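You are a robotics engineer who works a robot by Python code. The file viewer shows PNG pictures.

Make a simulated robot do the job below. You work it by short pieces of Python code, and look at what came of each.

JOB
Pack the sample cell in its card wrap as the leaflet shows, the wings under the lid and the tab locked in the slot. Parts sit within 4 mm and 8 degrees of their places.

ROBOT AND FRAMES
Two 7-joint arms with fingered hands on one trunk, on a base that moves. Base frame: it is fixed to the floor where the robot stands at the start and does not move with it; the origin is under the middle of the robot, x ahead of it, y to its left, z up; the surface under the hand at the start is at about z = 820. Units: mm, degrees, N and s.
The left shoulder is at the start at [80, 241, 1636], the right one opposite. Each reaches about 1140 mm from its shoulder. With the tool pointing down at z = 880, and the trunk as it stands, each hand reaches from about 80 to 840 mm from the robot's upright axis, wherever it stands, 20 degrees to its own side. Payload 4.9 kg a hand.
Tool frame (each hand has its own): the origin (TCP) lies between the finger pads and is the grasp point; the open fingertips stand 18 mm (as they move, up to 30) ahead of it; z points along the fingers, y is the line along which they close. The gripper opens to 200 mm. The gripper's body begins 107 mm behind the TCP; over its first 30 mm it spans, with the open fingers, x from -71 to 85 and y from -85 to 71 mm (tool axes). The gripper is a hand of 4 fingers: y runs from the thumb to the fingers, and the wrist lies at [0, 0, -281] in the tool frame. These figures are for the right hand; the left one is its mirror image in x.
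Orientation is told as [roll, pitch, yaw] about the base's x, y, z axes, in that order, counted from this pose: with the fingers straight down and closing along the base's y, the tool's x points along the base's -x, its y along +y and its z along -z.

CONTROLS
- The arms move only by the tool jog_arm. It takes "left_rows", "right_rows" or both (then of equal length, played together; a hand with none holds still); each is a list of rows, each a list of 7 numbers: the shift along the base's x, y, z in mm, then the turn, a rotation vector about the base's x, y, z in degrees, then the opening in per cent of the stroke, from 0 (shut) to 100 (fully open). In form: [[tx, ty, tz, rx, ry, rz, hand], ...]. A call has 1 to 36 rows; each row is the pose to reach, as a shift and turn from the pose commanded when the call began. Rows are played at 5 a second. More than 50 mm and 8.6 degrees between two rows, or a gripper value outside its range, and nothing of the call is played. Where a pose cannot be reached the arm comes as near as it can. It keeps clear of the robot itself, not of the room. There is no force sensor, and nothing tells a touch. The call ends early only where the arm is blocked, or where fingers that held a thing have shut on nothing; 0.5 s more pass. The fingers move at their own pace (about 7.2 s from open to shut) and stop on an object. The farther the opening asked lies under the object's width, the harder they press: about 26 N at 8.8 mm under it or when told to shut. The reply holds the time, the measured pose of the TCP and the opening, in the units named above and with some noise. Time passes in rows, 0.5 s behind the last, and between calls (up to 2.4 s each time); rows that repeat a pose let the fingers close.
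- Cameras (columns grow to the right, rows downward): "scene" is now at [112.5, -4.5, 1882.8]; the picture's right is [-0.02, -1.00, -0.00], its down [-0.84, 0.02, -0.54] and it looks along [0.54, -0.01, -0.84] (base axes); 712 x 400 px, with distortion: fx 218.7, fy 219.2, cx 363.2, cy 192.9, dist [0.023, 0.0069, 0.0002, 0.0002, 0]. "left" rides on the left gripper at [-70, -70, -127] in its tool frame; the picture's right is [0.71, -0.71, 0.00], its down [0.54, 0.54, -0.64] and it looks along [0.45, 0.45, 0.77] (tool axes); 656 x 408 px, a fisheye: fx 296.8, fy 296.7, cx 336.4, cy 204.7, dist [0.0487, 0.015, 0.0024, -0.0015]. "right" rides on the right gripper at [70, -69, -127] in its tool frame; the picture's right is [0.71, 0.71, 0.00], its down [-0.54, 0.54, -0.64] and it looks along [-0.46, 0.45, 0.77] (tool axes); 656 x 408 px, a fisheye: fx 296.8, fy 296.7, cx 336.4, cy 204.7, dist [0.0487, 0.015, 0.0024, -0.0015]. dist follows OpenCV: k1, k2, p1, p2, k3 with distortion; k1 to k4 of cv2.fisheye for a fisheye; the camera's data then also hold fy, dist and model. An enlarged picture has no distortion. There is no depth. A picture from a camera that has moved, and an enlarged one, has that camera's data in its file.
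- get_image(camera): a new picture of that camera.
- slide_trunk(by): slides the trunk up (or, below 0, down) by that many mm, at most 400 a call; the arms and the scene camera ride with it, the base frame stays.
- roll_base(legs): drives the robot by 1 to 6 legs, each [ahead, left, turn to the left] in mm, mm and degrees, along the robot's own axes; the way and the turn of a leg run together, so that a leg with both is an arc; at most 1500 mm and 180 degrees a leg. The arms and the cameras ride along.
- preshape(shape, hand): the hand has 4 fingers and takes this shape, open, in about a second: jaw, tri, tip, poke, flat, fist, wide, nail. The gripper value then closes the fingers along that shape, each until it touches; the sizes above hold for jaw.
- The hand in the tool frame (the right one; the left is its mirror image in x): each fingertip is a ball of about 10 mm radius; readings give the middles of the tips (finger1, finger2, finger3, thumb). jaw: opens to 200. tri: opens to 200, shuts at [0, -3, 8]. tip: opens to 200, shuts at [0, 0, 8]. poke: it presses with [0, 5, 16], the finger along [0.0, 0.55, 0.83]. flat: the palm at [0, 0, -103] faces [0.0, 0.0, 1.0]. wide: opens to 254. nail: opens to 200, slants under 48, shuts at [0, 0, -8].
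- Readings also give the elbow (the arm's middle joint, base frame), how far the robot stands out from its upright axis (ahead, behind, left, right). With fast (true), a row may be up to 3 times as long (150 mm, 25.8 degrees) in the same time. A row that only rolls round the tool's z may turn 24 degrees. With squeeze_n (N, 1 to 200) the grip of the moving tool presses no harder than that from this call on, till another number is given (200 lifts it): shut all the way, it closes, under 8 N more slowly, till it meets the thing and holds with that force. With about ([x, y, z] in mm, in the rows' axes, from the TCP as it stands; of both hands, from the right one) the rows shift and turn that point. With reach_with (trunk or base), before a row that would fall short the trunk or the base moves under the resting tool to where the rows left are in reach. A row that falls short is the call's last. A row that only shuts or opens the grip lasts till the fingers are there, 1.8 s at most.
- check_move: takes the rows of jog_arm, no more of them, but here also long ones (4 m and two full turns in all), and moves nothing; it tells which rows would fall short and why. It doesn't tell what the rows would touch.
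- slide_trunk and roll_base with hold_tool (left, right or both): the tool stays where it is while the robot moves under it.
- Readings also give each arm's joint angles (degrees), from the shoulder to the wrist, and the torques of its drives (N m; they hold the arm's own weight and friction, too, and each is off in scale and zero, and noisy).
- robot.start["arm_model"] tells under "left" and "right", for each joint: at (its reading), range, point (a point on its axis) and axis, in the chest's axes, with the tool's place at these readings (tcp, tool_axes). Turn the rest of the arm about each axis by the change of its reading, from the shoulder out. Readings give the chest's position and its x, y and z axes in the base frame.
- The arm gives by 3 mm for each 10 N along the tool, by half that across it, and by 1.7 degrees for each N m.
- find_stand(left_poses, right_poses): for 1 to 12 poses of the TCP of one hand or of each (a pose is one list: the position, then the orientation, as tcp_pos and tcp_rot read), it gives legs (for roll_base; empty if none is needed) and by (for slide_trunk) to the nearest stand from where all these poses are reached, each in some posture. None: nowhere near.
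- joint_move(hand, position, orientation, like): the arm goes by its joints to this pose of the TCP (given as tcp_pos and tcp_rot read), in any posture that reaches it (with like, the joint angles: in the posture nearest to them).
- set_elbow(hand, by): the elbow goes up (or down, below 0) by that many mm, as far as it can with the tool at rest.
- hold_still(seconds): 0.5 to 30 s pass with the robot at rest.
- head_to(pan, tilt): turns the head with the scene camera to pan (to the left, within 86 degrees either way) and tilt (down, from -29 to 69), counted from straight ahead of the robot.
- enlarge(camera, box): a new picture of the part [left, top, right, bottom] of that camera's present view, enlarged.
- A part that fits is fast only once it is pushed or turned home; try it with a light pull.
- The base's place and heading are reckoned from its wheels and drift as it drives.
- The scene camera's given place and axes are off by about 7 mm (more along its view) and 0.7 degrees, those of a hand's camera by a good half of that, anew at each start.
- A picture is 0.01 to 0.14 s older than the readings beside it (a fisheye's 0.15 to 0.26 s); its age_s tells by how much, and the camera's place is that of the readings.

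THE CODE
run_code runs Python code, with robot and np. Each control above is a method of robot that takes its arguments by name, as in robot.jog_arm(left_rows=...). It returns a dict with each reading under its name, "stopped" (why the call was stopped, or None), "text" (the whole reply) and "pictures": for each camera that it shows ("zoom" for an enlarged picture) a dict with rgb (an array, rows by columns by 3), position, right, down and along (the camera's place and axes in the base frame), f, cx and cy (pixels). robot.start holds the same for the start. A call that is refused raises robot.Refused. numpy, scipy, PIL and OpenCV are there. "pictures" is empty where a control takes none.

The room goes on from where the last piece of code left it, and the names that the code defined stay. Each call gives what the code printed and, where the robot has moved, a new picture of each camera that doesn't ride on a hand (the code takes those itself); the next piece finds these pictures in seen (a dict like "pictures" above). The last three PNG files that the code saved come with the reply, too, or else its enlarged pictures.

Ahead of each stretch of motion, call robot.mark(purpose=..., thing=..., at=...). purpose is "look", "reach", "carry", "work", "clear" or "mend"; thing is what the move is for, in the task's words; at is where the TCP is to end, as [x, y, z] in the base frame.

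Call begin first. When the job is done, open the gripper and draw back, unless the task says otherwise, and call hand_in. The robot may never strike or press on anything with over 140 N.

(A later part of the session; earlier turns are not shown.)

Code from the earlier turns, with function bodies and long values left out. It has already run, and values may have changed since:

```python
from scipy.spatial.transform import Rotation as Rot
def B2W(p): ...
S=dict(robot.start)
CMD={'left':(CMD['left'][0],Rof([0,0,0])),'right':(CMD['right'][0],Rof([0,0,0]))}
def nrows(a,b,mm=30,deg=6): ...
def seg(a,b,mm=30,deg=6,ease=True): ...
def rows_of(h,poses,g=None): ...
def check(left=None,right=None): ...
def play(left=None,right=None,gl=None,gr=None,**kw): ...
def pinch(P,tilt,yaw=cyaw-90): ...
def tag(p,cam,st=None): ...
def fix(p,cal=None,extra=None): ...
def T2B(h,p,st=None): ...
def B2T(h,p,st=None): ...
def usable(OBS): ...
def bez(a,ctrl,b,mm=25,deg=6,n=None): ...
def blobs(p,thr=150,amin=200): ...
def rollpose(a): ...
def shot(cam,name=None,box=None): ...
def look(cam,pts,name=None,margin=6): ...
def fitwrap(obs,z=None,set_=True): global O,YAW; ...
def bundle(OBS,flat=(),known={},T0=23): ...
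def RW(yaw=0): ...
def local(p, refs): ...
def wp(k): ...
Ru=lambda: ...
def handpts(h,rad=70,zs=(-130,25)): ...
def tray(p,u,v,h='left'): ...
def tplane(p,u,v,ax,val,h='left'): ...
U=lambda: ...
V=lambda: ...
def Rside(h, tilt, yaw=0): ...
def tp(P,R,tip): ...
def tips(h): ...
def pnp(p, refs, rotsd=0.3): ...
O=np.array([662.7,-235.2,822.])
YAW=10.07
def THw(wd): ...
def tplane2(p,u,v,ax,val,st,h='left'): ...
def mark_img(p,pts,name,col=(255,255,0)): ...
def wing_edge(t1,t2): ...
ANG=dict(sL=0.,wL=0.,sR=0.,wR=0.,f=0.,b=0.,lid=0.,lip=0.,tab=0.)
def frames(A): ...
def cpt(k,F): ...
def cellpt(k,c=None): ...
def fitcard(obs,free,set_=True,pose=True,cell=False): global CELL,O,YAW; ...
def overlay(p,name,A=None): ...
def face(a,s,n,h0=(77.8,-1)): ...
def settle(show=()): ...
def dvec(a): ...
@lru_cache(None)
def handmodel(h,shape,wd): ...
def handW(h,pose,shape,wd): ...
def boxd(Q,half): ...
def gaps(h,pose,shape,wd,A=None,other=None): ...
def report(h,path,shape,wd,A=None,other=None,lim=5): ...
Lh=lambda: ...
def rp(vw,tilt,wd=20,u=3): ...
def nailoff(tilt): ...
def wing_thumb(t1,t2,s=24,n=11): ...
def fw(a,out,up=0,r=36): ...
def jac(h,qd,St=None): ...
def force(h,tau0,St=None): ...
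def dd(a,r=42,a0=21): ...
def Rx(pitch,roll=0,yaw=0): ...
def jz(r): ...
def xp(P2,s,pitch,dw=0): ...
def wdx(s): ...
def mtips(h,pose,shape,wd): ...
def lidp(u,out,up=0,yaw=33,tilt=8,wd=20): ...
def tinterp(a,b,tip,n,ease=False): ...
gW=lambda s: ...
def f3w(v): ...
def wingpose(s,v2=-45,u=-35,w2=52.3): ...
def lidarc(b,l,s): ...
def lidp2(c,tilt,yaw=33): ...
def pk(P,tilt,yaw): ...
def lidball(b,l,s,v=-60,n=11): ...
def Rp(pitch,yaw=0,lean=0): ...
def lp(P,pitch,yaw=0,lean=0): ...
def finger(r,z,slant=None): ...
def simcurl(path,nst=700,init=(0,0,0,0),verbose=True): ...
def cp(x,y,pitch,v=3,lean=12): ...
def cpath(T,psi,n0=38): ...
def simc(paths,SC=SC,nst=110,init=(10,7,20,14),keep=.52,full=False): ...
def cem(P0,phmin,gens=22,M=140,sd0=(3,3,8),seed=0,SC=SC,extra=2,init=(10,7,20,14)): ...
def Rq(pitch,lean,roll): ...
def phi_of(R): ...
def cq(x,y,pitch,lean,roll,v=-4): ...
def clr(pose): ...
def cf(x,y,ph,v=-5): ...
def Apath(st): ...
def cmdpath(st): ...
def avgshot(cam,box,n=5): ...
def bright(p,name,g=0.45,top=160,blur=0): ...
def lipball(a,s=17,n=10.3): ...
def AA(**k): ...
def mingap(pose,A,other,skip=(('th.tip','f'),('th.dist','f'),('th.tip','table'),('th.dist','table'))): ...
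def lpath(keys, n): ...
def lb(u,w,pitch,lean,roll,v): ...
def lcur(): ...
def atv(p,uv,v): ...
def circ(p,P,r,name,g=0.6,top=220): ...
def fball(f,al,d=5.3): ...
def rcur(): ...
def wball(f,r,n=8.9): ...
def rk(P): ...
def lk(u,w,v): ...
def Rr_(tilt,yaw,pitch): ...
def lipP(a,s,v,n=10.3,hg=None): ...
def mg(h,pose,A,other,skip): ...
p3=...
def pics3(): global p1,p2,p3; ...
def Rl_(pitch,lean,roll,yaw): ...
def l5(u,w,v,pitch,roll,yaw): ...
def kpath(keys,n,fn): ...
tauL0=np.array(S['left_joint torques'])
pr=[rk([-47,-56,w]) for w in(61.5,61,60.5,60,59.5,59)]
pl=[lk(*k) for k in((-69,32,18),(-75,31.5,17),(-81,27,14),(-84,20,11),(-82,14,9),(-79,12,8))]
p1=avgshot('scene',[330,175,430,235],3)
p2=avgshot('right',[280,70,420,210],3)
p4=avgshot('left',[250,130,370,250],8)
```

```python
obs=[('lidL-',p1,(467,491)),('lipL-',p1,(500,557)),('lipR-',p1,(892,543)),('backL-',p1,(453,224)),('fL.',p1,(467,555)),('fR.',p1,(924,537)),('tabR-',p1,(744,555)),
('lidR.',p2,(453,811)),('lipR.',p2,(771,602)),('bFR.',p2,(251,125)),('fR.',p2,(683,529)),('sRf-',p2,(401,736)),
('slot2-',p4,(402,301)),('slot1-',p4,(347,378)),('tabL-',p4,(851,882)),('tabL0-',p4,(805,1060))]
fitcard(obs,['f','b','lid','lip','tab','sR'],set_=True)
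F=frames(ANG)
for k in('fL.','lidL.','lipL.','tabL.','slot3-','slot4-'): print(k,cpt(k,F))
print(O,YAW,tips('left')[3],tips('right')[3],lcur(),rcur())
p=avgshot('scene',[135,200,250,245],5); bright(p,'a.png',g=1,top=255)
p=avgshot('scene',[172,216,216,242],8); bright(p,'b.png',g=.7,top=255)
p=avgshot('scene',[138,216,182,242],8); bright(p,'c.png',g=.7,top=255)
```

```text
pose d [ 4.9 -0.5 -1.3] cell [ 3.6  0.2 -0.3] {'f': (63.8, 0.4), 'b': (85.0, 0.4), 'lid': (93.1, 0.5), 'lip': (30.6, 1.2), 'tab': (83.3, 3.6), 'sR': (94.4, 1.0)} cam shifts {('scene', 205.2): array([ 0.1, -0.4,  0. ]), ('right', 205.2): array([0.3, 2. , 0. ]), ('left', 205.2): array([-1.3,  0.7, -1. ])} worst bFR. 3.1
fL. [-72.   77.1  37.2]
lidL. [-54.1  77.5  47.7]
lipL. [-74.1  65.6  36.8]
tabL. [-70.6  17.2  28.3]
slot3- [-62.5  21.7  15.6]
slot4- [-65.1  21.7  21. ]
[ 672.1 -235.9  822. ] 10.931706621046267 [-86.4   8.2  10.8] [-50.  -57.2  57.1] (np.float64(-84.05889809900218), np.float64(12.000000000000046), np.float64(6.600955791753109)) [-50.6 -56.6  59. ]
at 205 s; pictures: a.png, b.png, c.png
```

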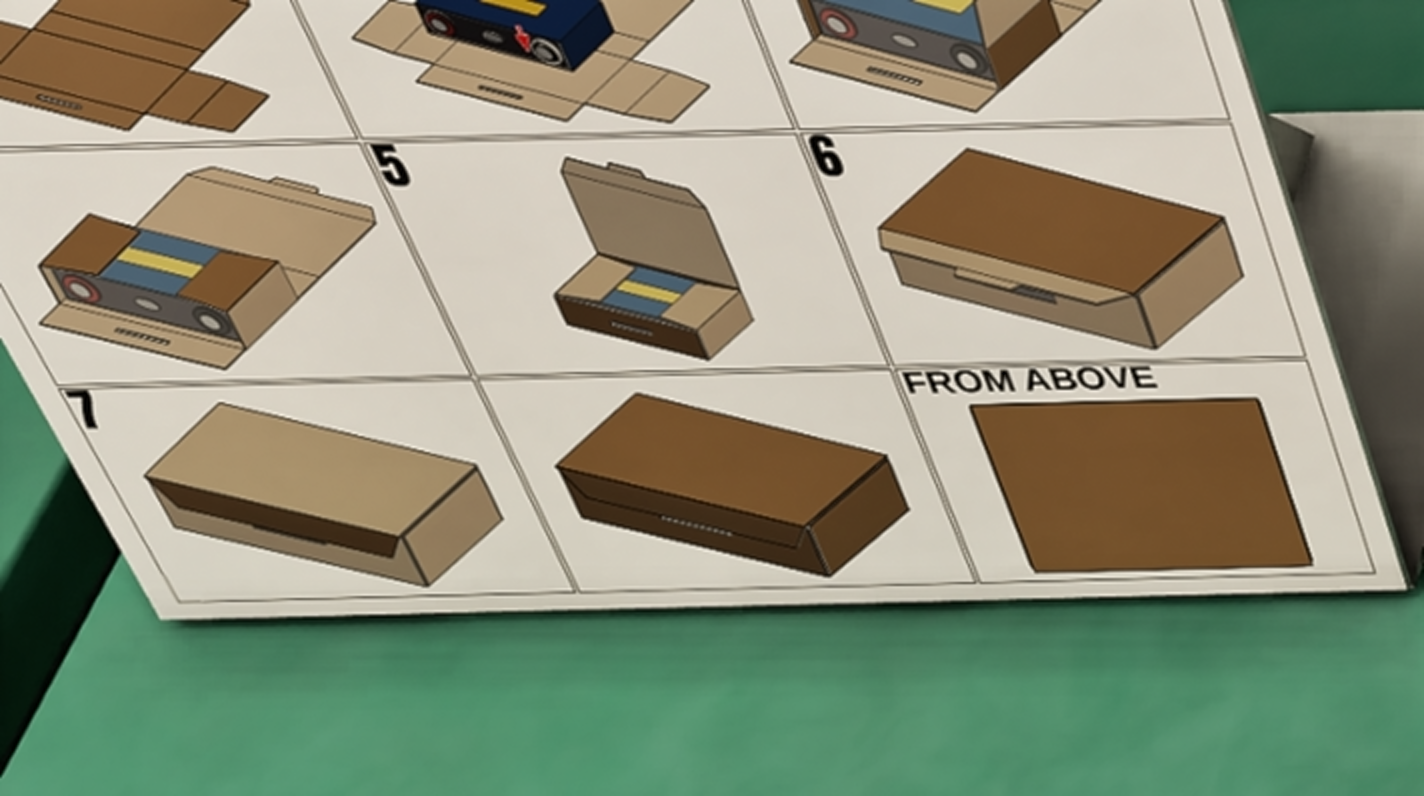

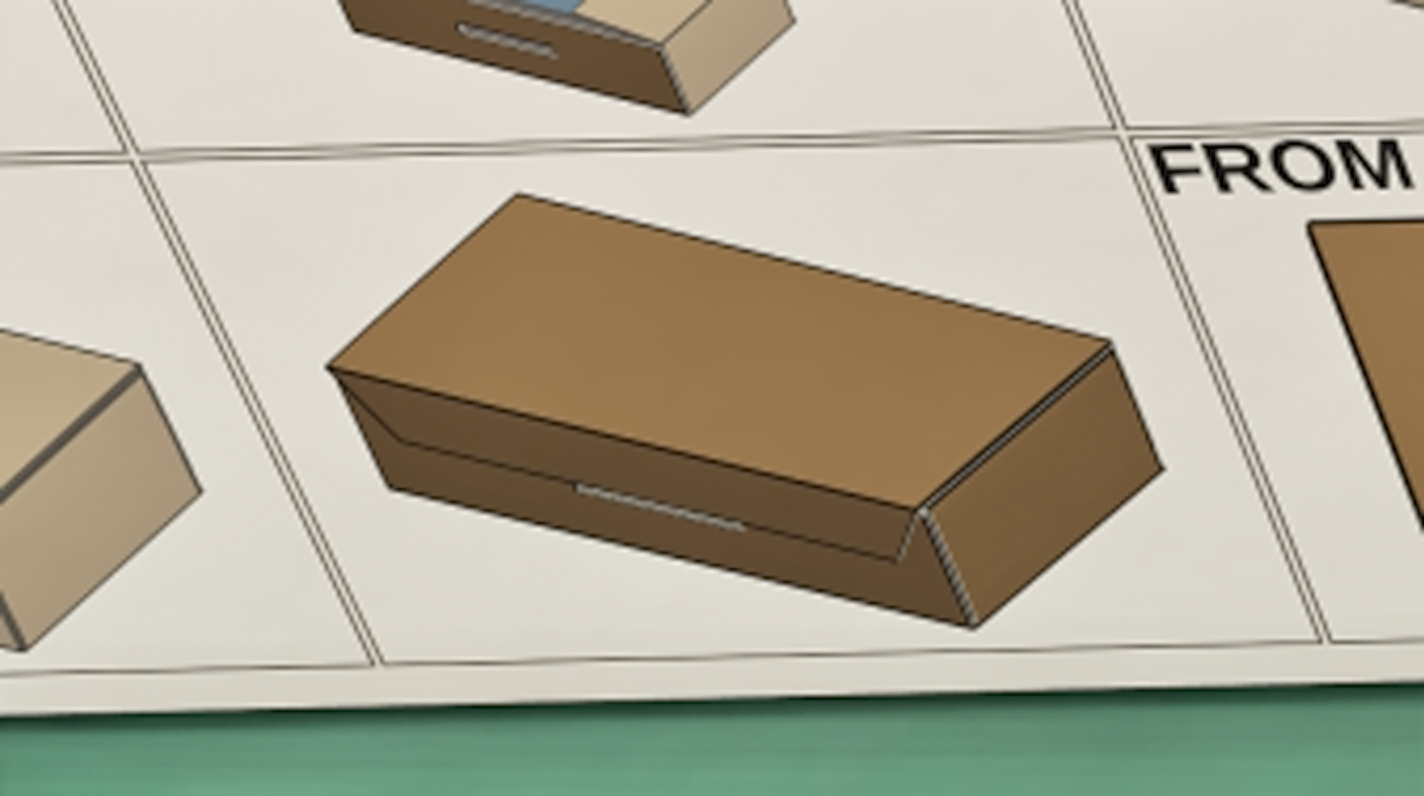

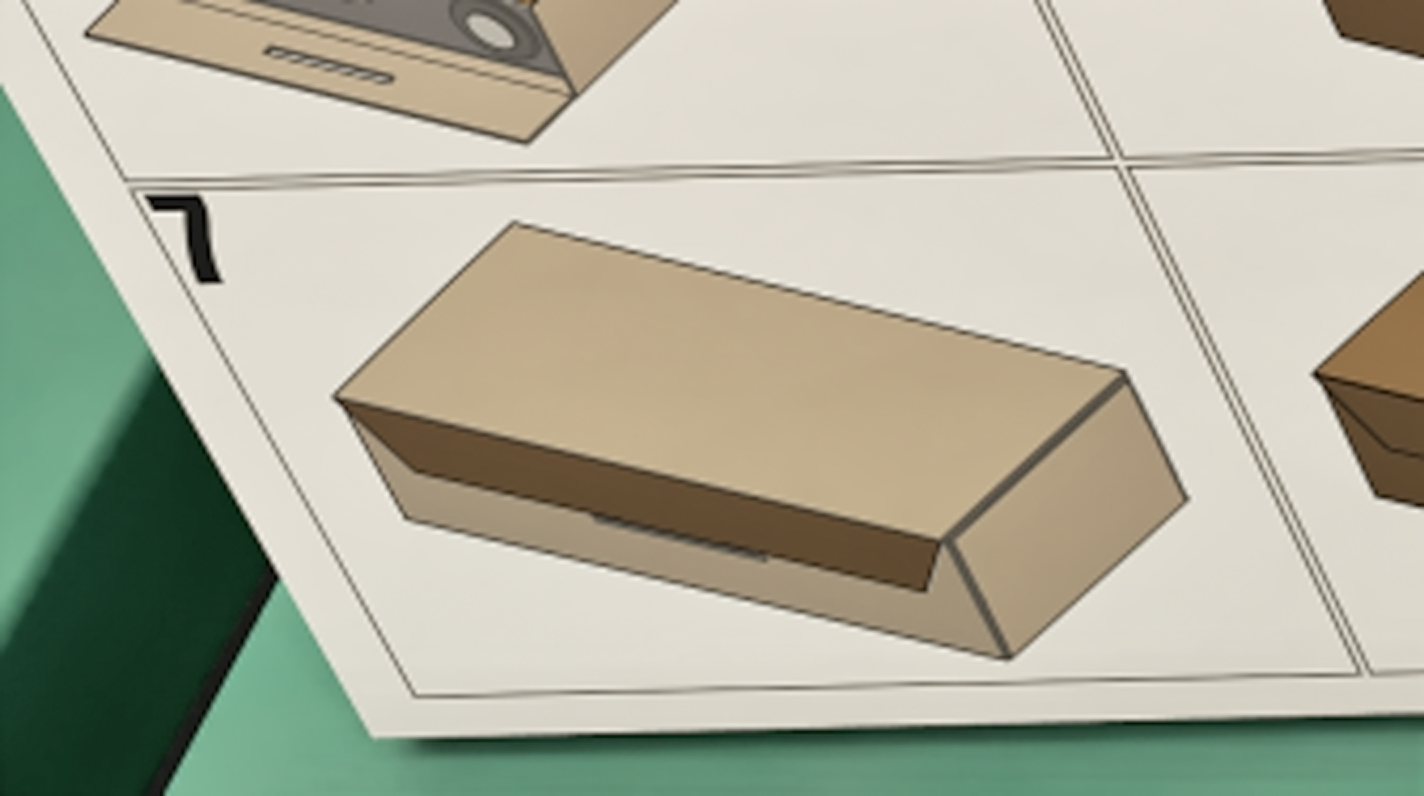

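```python
pr=[rk(P) for P in([-55,-57,58.5],[-61,-57.5,58],[-66,-58,56.5],[-68,-58,53],[-68,-58,49.5],[-68,-58,47])]
pl=[lk(*k) for k in((-86,15,7.5),(-89,20,9),(-90.5,24,11),(-90.5,27,12),(-89.5,29,12),(-88,29.5,12))]
report('left',pl,'poke',20,None,[('right',p,'poke',20) for p in pr],lim=8)
robot.mark(purpose='mend',thing='tab of the lid',at=[float(a) for a in pl[-1][0]])
play(left=pl,right=pr)
print(tips('left')[3],tips('right')[3]); tauL0=np.array(S['left_joint torques'])
pics3()
```

```text
left th.tip-tab 5.4@5; th.tip-lip 6.1@5; th.tip-f 7.5@5; f2.prox-otherhand 19.7@5; f2.mid-otherhand 19.9@0; f1.mid-otherhand 22.4@5
t 206.9 stopped: None
left pos [574.7, -239.9, 857.1] rot [53.2, -0.3, -89.7] w 0.1 err [-0.5  0.7 -0.3]
  tips [[-35.0, -0.5, -39.2], [0.0, 33.8, -37.8], [34.4, 0.1, -38.8], [-0.1, -1.7, 7.6]]
  q [-20.7, -15.2, -22.3, 105.8, -40.7, -48.7, 45.9] tau [2.79, 3.4, 2.15, 14.36, -0.9, 1.73, -0.56] elbow [-1.2, -12.8, 1055.1]
right pos [618.5, -310.9, 874.7] rot [35.3, -11.7, 26.4] w 0.1 err [ 0.1 -0.5  1.9]
  tips [[34.1, 0.4, -37.9], [0.3, 34.7, -38.0], [-34.5, -0.1, -39.0], [1.1, 4.0, 6.1]]
  q [67.8, 55.4, -114.3, 98.7, 84.1, -53.4, -81.7] tau [-0.28, 17.05, 10.14, 5.03, 0.65, 0.75, 0.14] elbow [382.5, -773.1, 1226.7]
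[-91.4  13.5  29.2] [-69.2 -57.   49.9]
at 207 s; pictures: scene, a.png, b.png, c.png
```

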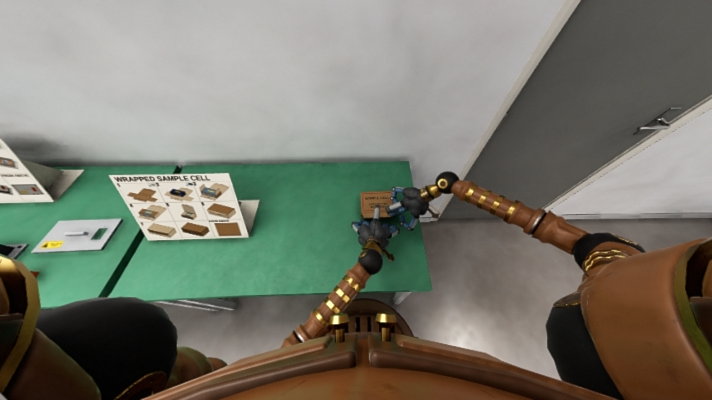

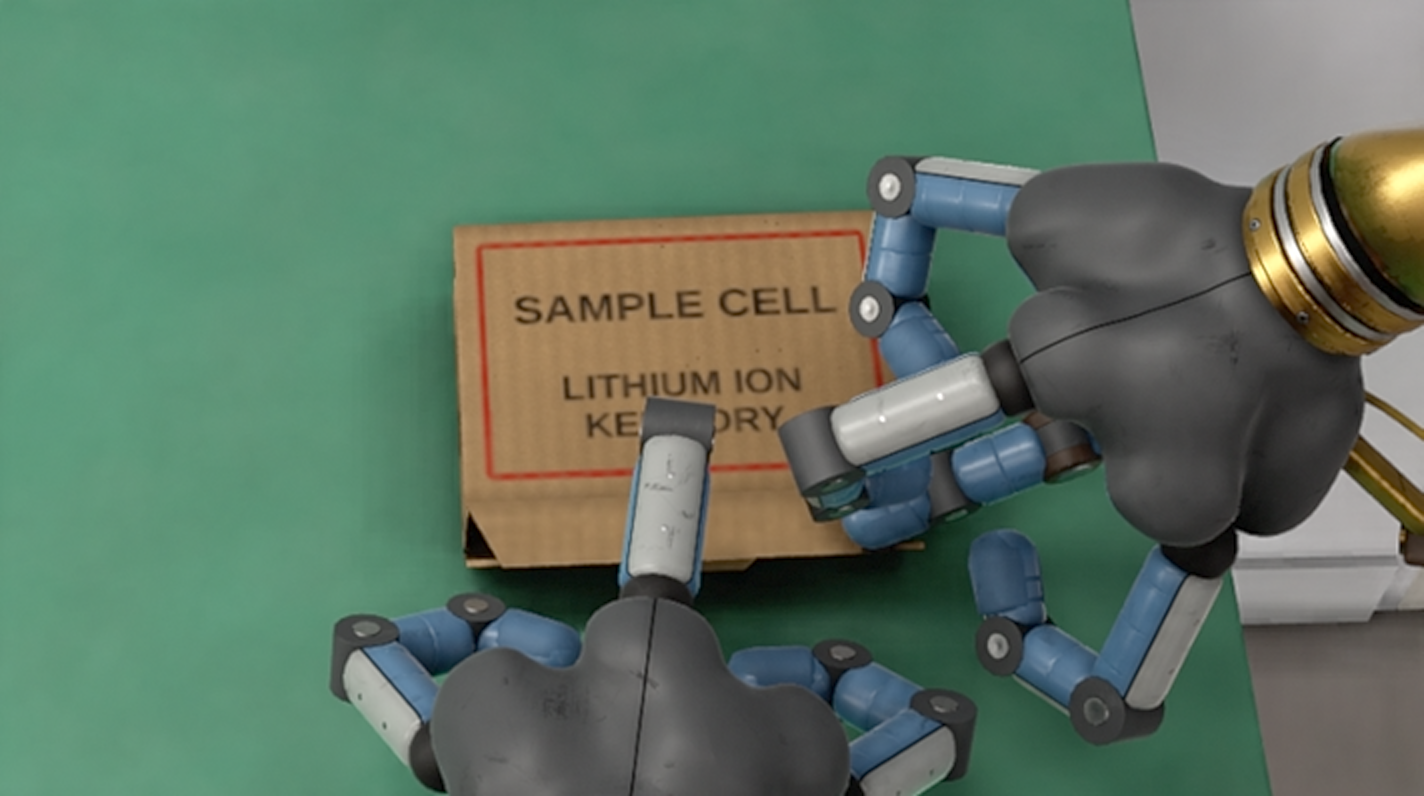

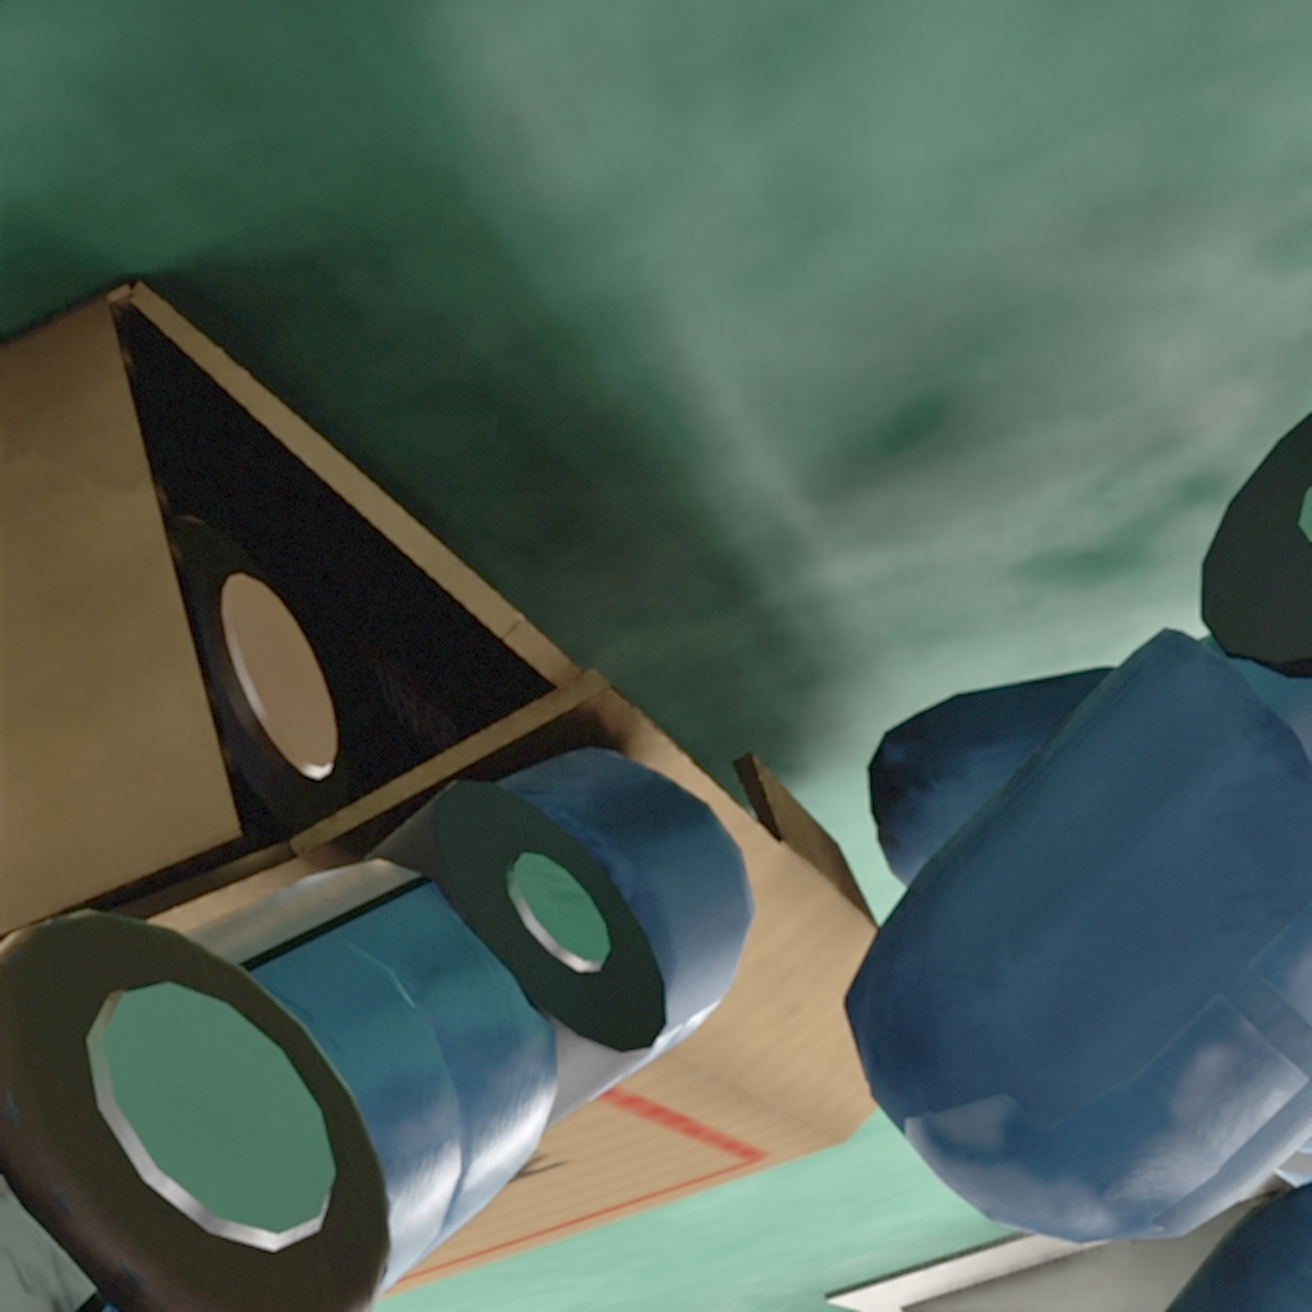

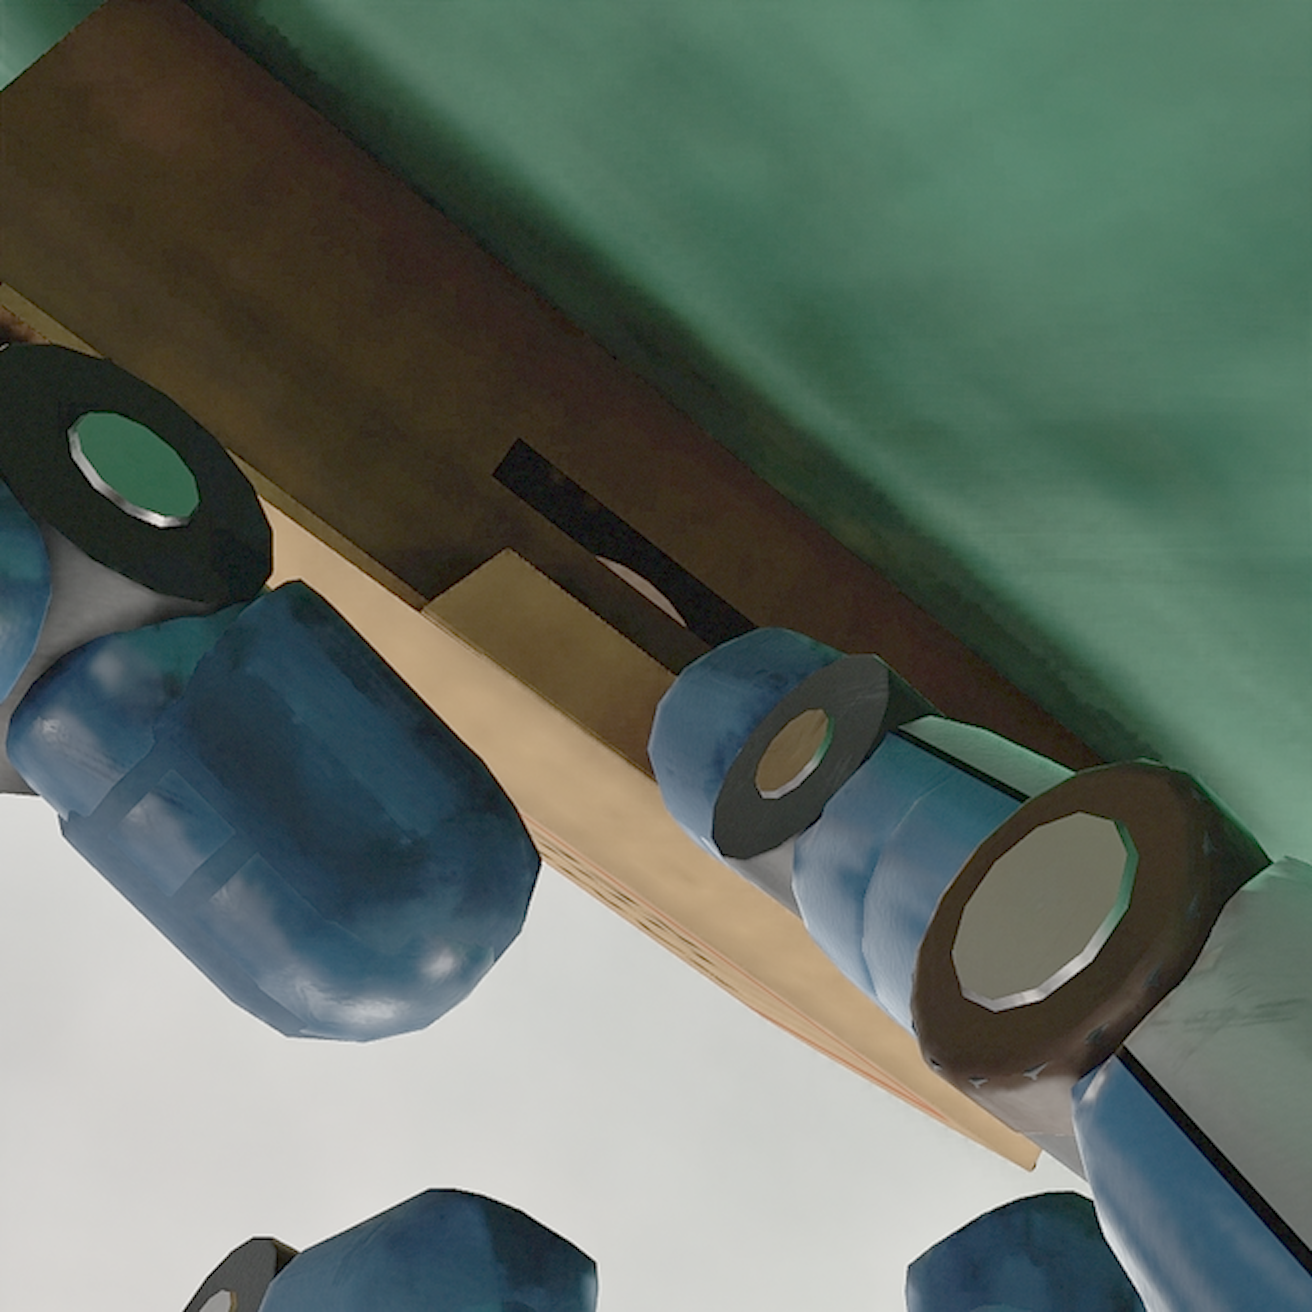

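```python
pl=[lk(u,w,12) for u,w in((-84,28.5),(-80.5,26.8),(-77,25.8),(-73.5,25.8),(-70,26.5))]
robot.mark(purpose='mend',thing='tab of the lid',at=[float(a) for a in pl[-1][0]])
play(left=pl)
print(tips('left')[3],tips('right')[3],force('left',tauL0))
pics3()
```

```text
t 208.4 stopped: None
left pos [592.0, -236.9, 853.8] rot [53.3, -0.2, -89.9] w 0.1 err [-0.9  0.3 -0.6]
  tips [[-35.0, -0.5, -39.2], [0.0, 33.8, -37.8], [34.4, 0.1, -38.8], [0.1, -0.4, 8.1]]
  q [-20.3, -13.4, -21.7, 104.1, -39.3, -48.1, 45.0] tau [4.29, 7.65, 4.82, 15.1, -1.67, 2.35, -0.59] elbow [13.2, -15.4, 1050.8]
[-72.7  13.2  26.6] [-69.  -57.3  49.5] (array([ 7.5, -0.7, -0.8]), array([-0.5,  0.1,  0.3, -0.1, -0.1,  0. , -0. ]))
at 208 s; pictures: scene, a.png, b.png, c.png
```

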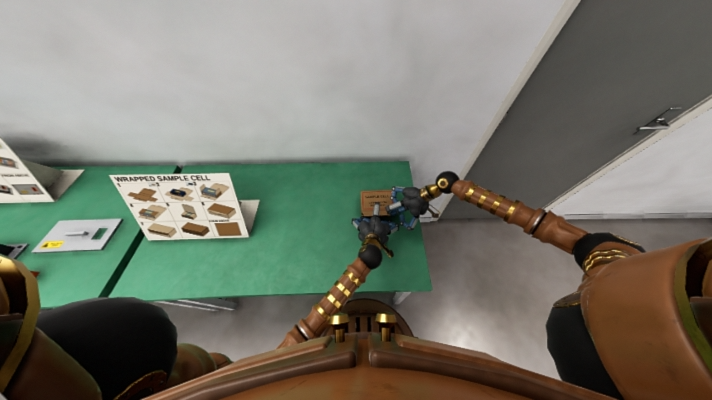

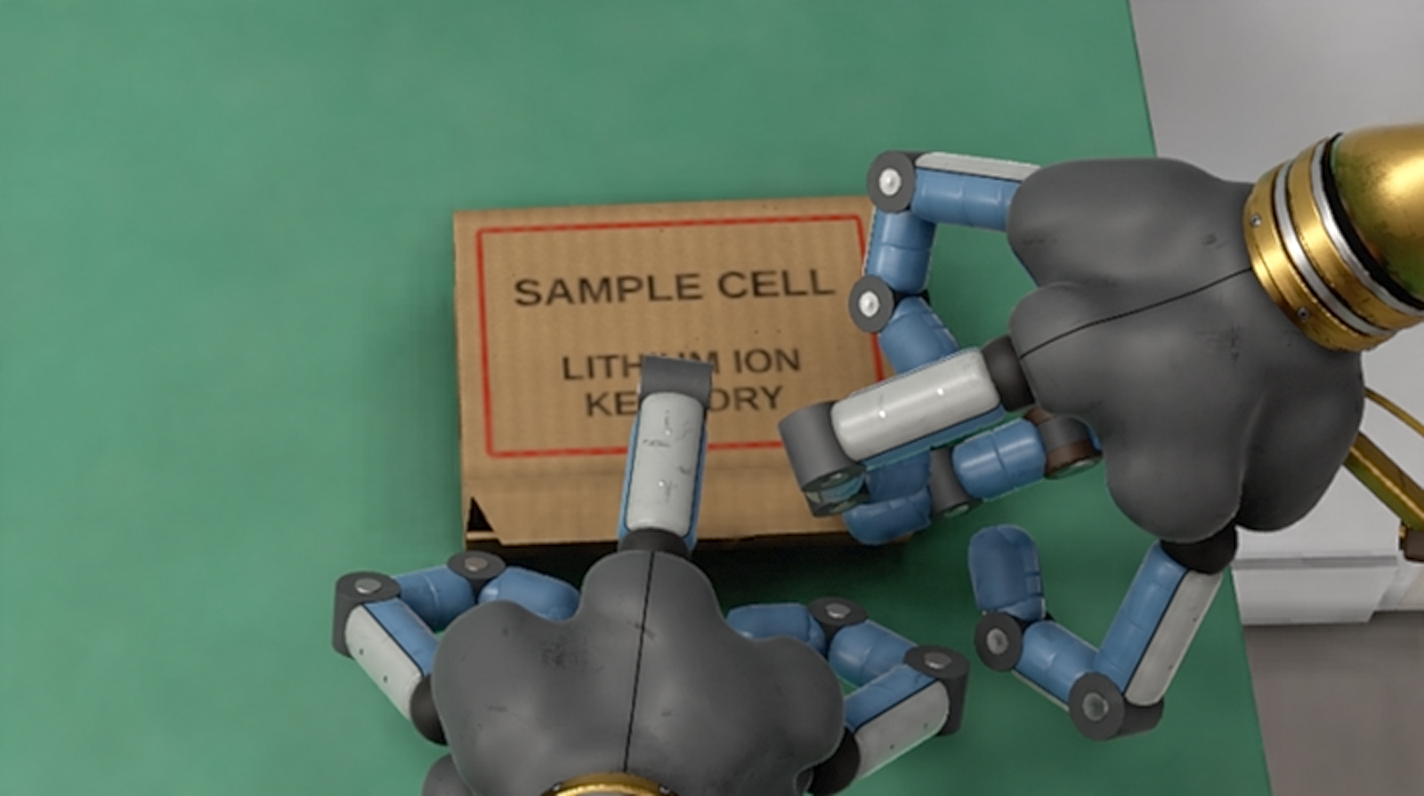

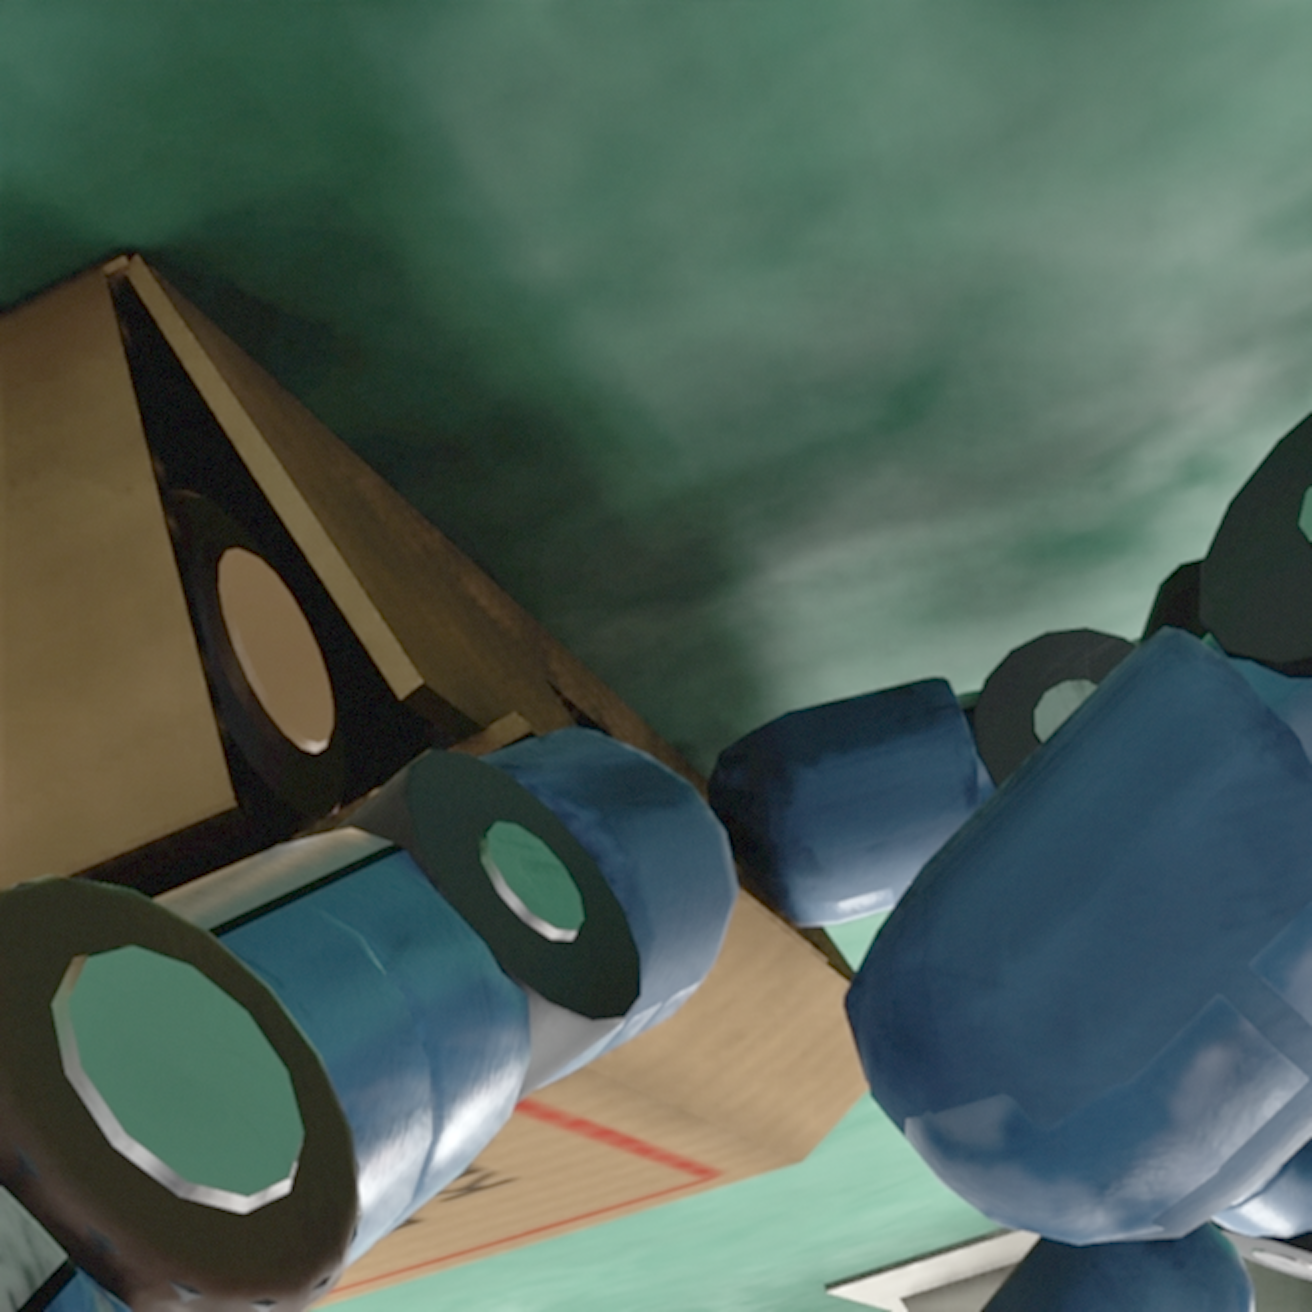

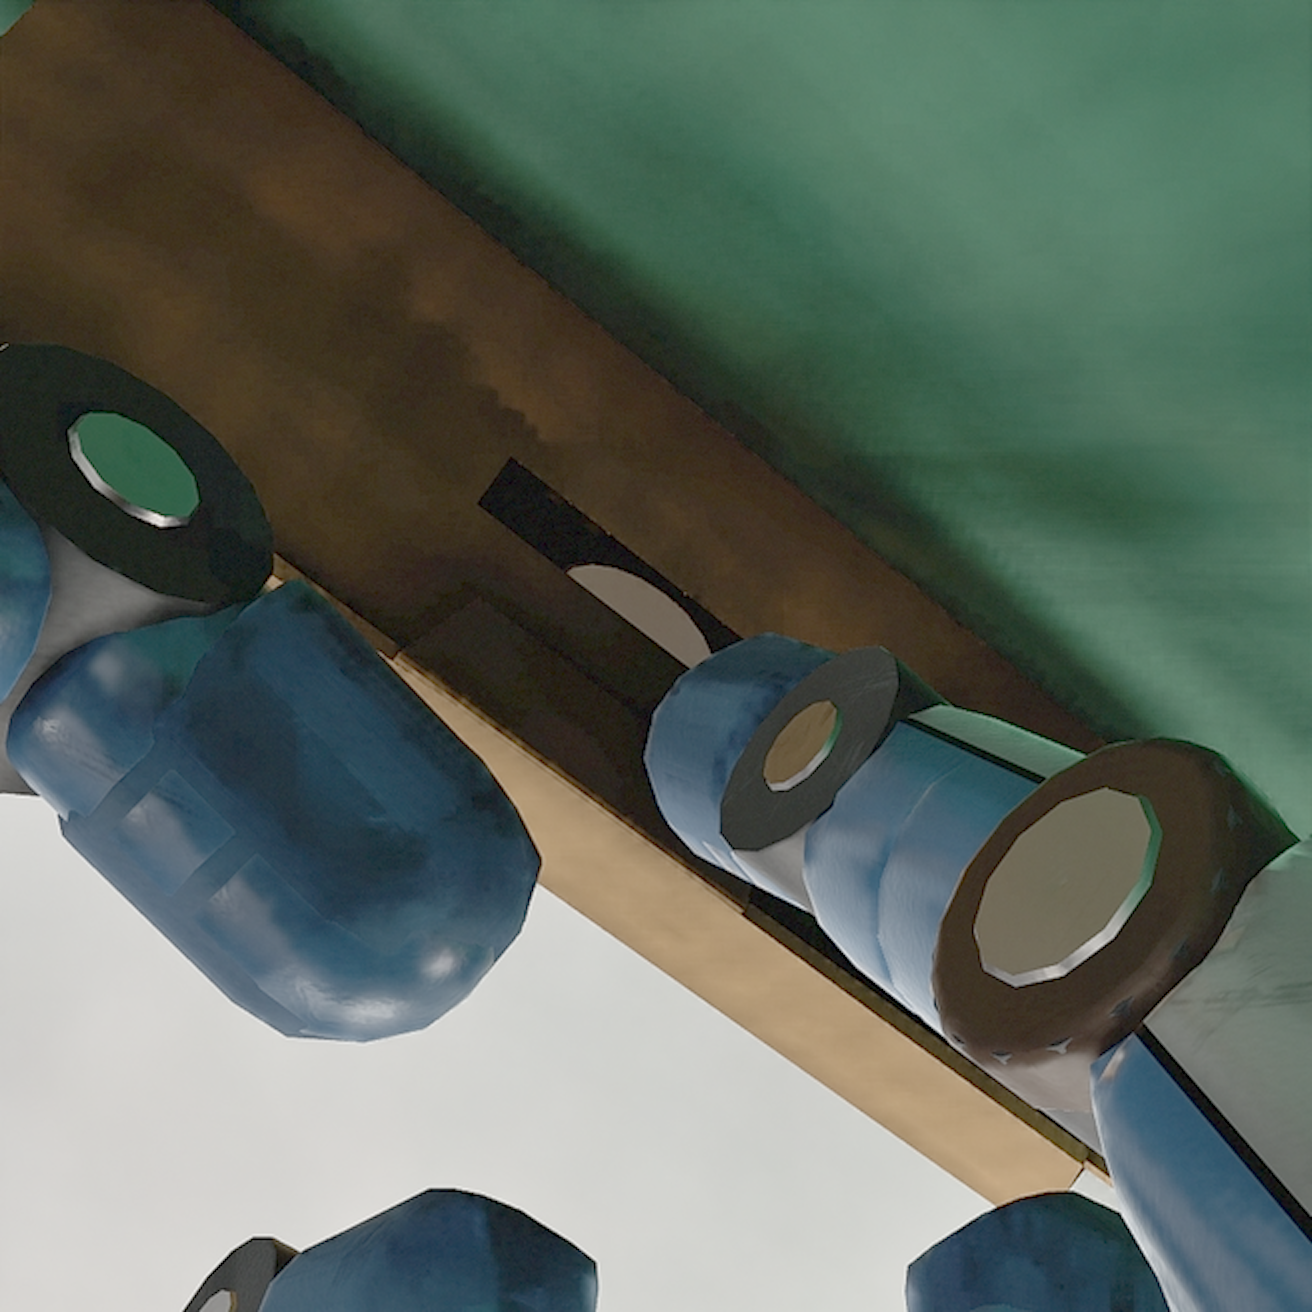

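```python
obs=[('lidL-',p1,(466,478)),('lipL-',p1,(501,544)),('backL-',p1,(453,213)),('fL.',p1,(465,537)),('bFL-',p1,(465,556)),
('lidL-',p2,(803,1160)),('lipR.',p2,(522,720)),('bFR.',p2,(125,264)),('fR.',p2,(411,692)),('sRf-',p2,(236,806)),('tabL0-',p2,(826,962)),
('slot2-',p3,(512,457)),('slot1-',p3,(478,503)),('tabR-',p3,(473,589)),('tabR0-',p3,(394,657)),('tabL0-',p3,(743,913)),('lipL-',p3,(1085,1160))]
fitcard(obs,['f','b','lid','lip','tab','sR'],set_=True)
F=frames(ANG)
for k in('fL.','lidL.','lipL.','tabL.','slot3-','slot4-'): print(k,cpt(k,F))
print(O,YAW,tips('left')[3],tips('right')[3],lcur(),rcur())
```

```text
pose d [0.3 0.4 0.3] cell [ 3.6  0.2 -0.3] {'f': (71.2, 0.5), 'b': (78.1, 0.5), 'lid': (100.3, 0.7), 'lip': (21.9, 1.3), 'tab': (97.0, 4.8), 'sR': (93.4, 1.0)} cam shifts {('scene', 208.4): array([ 0.1, -0.5, -0.1]), ('right', 208.4): array([-0.2,  2.4,  0.2]), ('left', 208.4): array([-0.1,  1.1, -1.2])} worst sRf- 3.9
fL. [-66.9  77.1  39.3]
lidL. [-48.8  77.5  46.3]
lipL. [-70.1  65.6  38.4]
tabL. [-65.9  17.2  30.2]
slot3- [-60.3  21.7  16.7]
slot4- [-62.2  21.7  22.3]
[ 672.3 -235.5  822. ] 11.191903049860748 [-72.9  13.1  26.6] [-69.5 -57.4  49.5] (np.float64(-70.20030321603234), np.float64(26.500000000000046), np.float64(11.939104296109956)) [-68.5 -58.1  47. ]
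at 208 s; pictures: none, as the robot has not moved
```

```python
u,w,v=lcur()
def yawof(R,pitch,roll): return Rot.from_matrix(R@Rq(pitch,10,roll).T).as_rotvec(degrees=True)
y0=yawof(CMD['left'][1],53,-12)[2]; print(y0)
pl=kpath([(0,u,w,v,53,-12,y0),(1,-76,26.5,v,53,-12,y0),(2,-85,31,14,52.5,-12,y0),(3,-88,45,17,51.5,-12,y0),(4,-80,60,21,50.5,-12,y0),(5,-60,66,25,49.5,-12,y0),(6,-42,65,27,49,-12,y0),(7,-36,58,27,49,-12,y0),(8,-36,52,27,49,-12,y0)],8,l5)
report('left',pl,'poke',20,None,('right',CMD['right'],'poke',20),lim=8)
robot.mark(purpose='mend',thing='lid of the card wrap',at=[float(a) for a in pl[-1][0]])
play(left=pl)
print(tips('left')[3],tips('right')[3])
pics3()
```

```text
-3.907187479058624
left f1.mid-otherhand -10.2@5; th.tip-lid -1.0@7; f1.dist-otherhand -0.9@5; th.dist-lid -0.9@7; th.tip-tab -0.3@0; f1.prox-otherhand -0.3@6; th.dist-lip -0.1@7; th.tip-lip 0.8@0; th.tip-f 2.4@0; th.dist-tab 4.7@0; th.tip-cell 6.0@7; th.dist-cell 6.2@7; th.tip-wL 6.2@7; th.dist-wL 6.3@7; th.mid-lip 7.6@7; th.dist-f 7.8@0; body-otherhand 18.2@7; f1.tip-otherhand 20.2@5; f2.prox-otherhand 21.5@0; f2.mid-otherhand 23.0@1
t 210.5 stopped: None
left pos [622.3, -215.2, 882.4] rot [49.8, -0.8, -90.4] w 0.1 err [-1.6  0.5  2.1]
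  tips [[-33.8, -0.1, -37.6], [0.0, 33.8, -37.8], [34.4, 0.1, -38.8], [-0.3, 0.2, 6.4]]
  q [-19.3, -10.3, -18.3, 107.5, -27.9, -53.4, 33.9] tau [2.88, 5.9, 1.82, 14.25, -0.51, 1.61, -0.54] elbow [37.8, -17.2, 1049.4]
[-40.2  28.3  56.4] [-71.  -57.8  48.9]
at 210 s; pictures: scene, a.png, b.png, c.png
```

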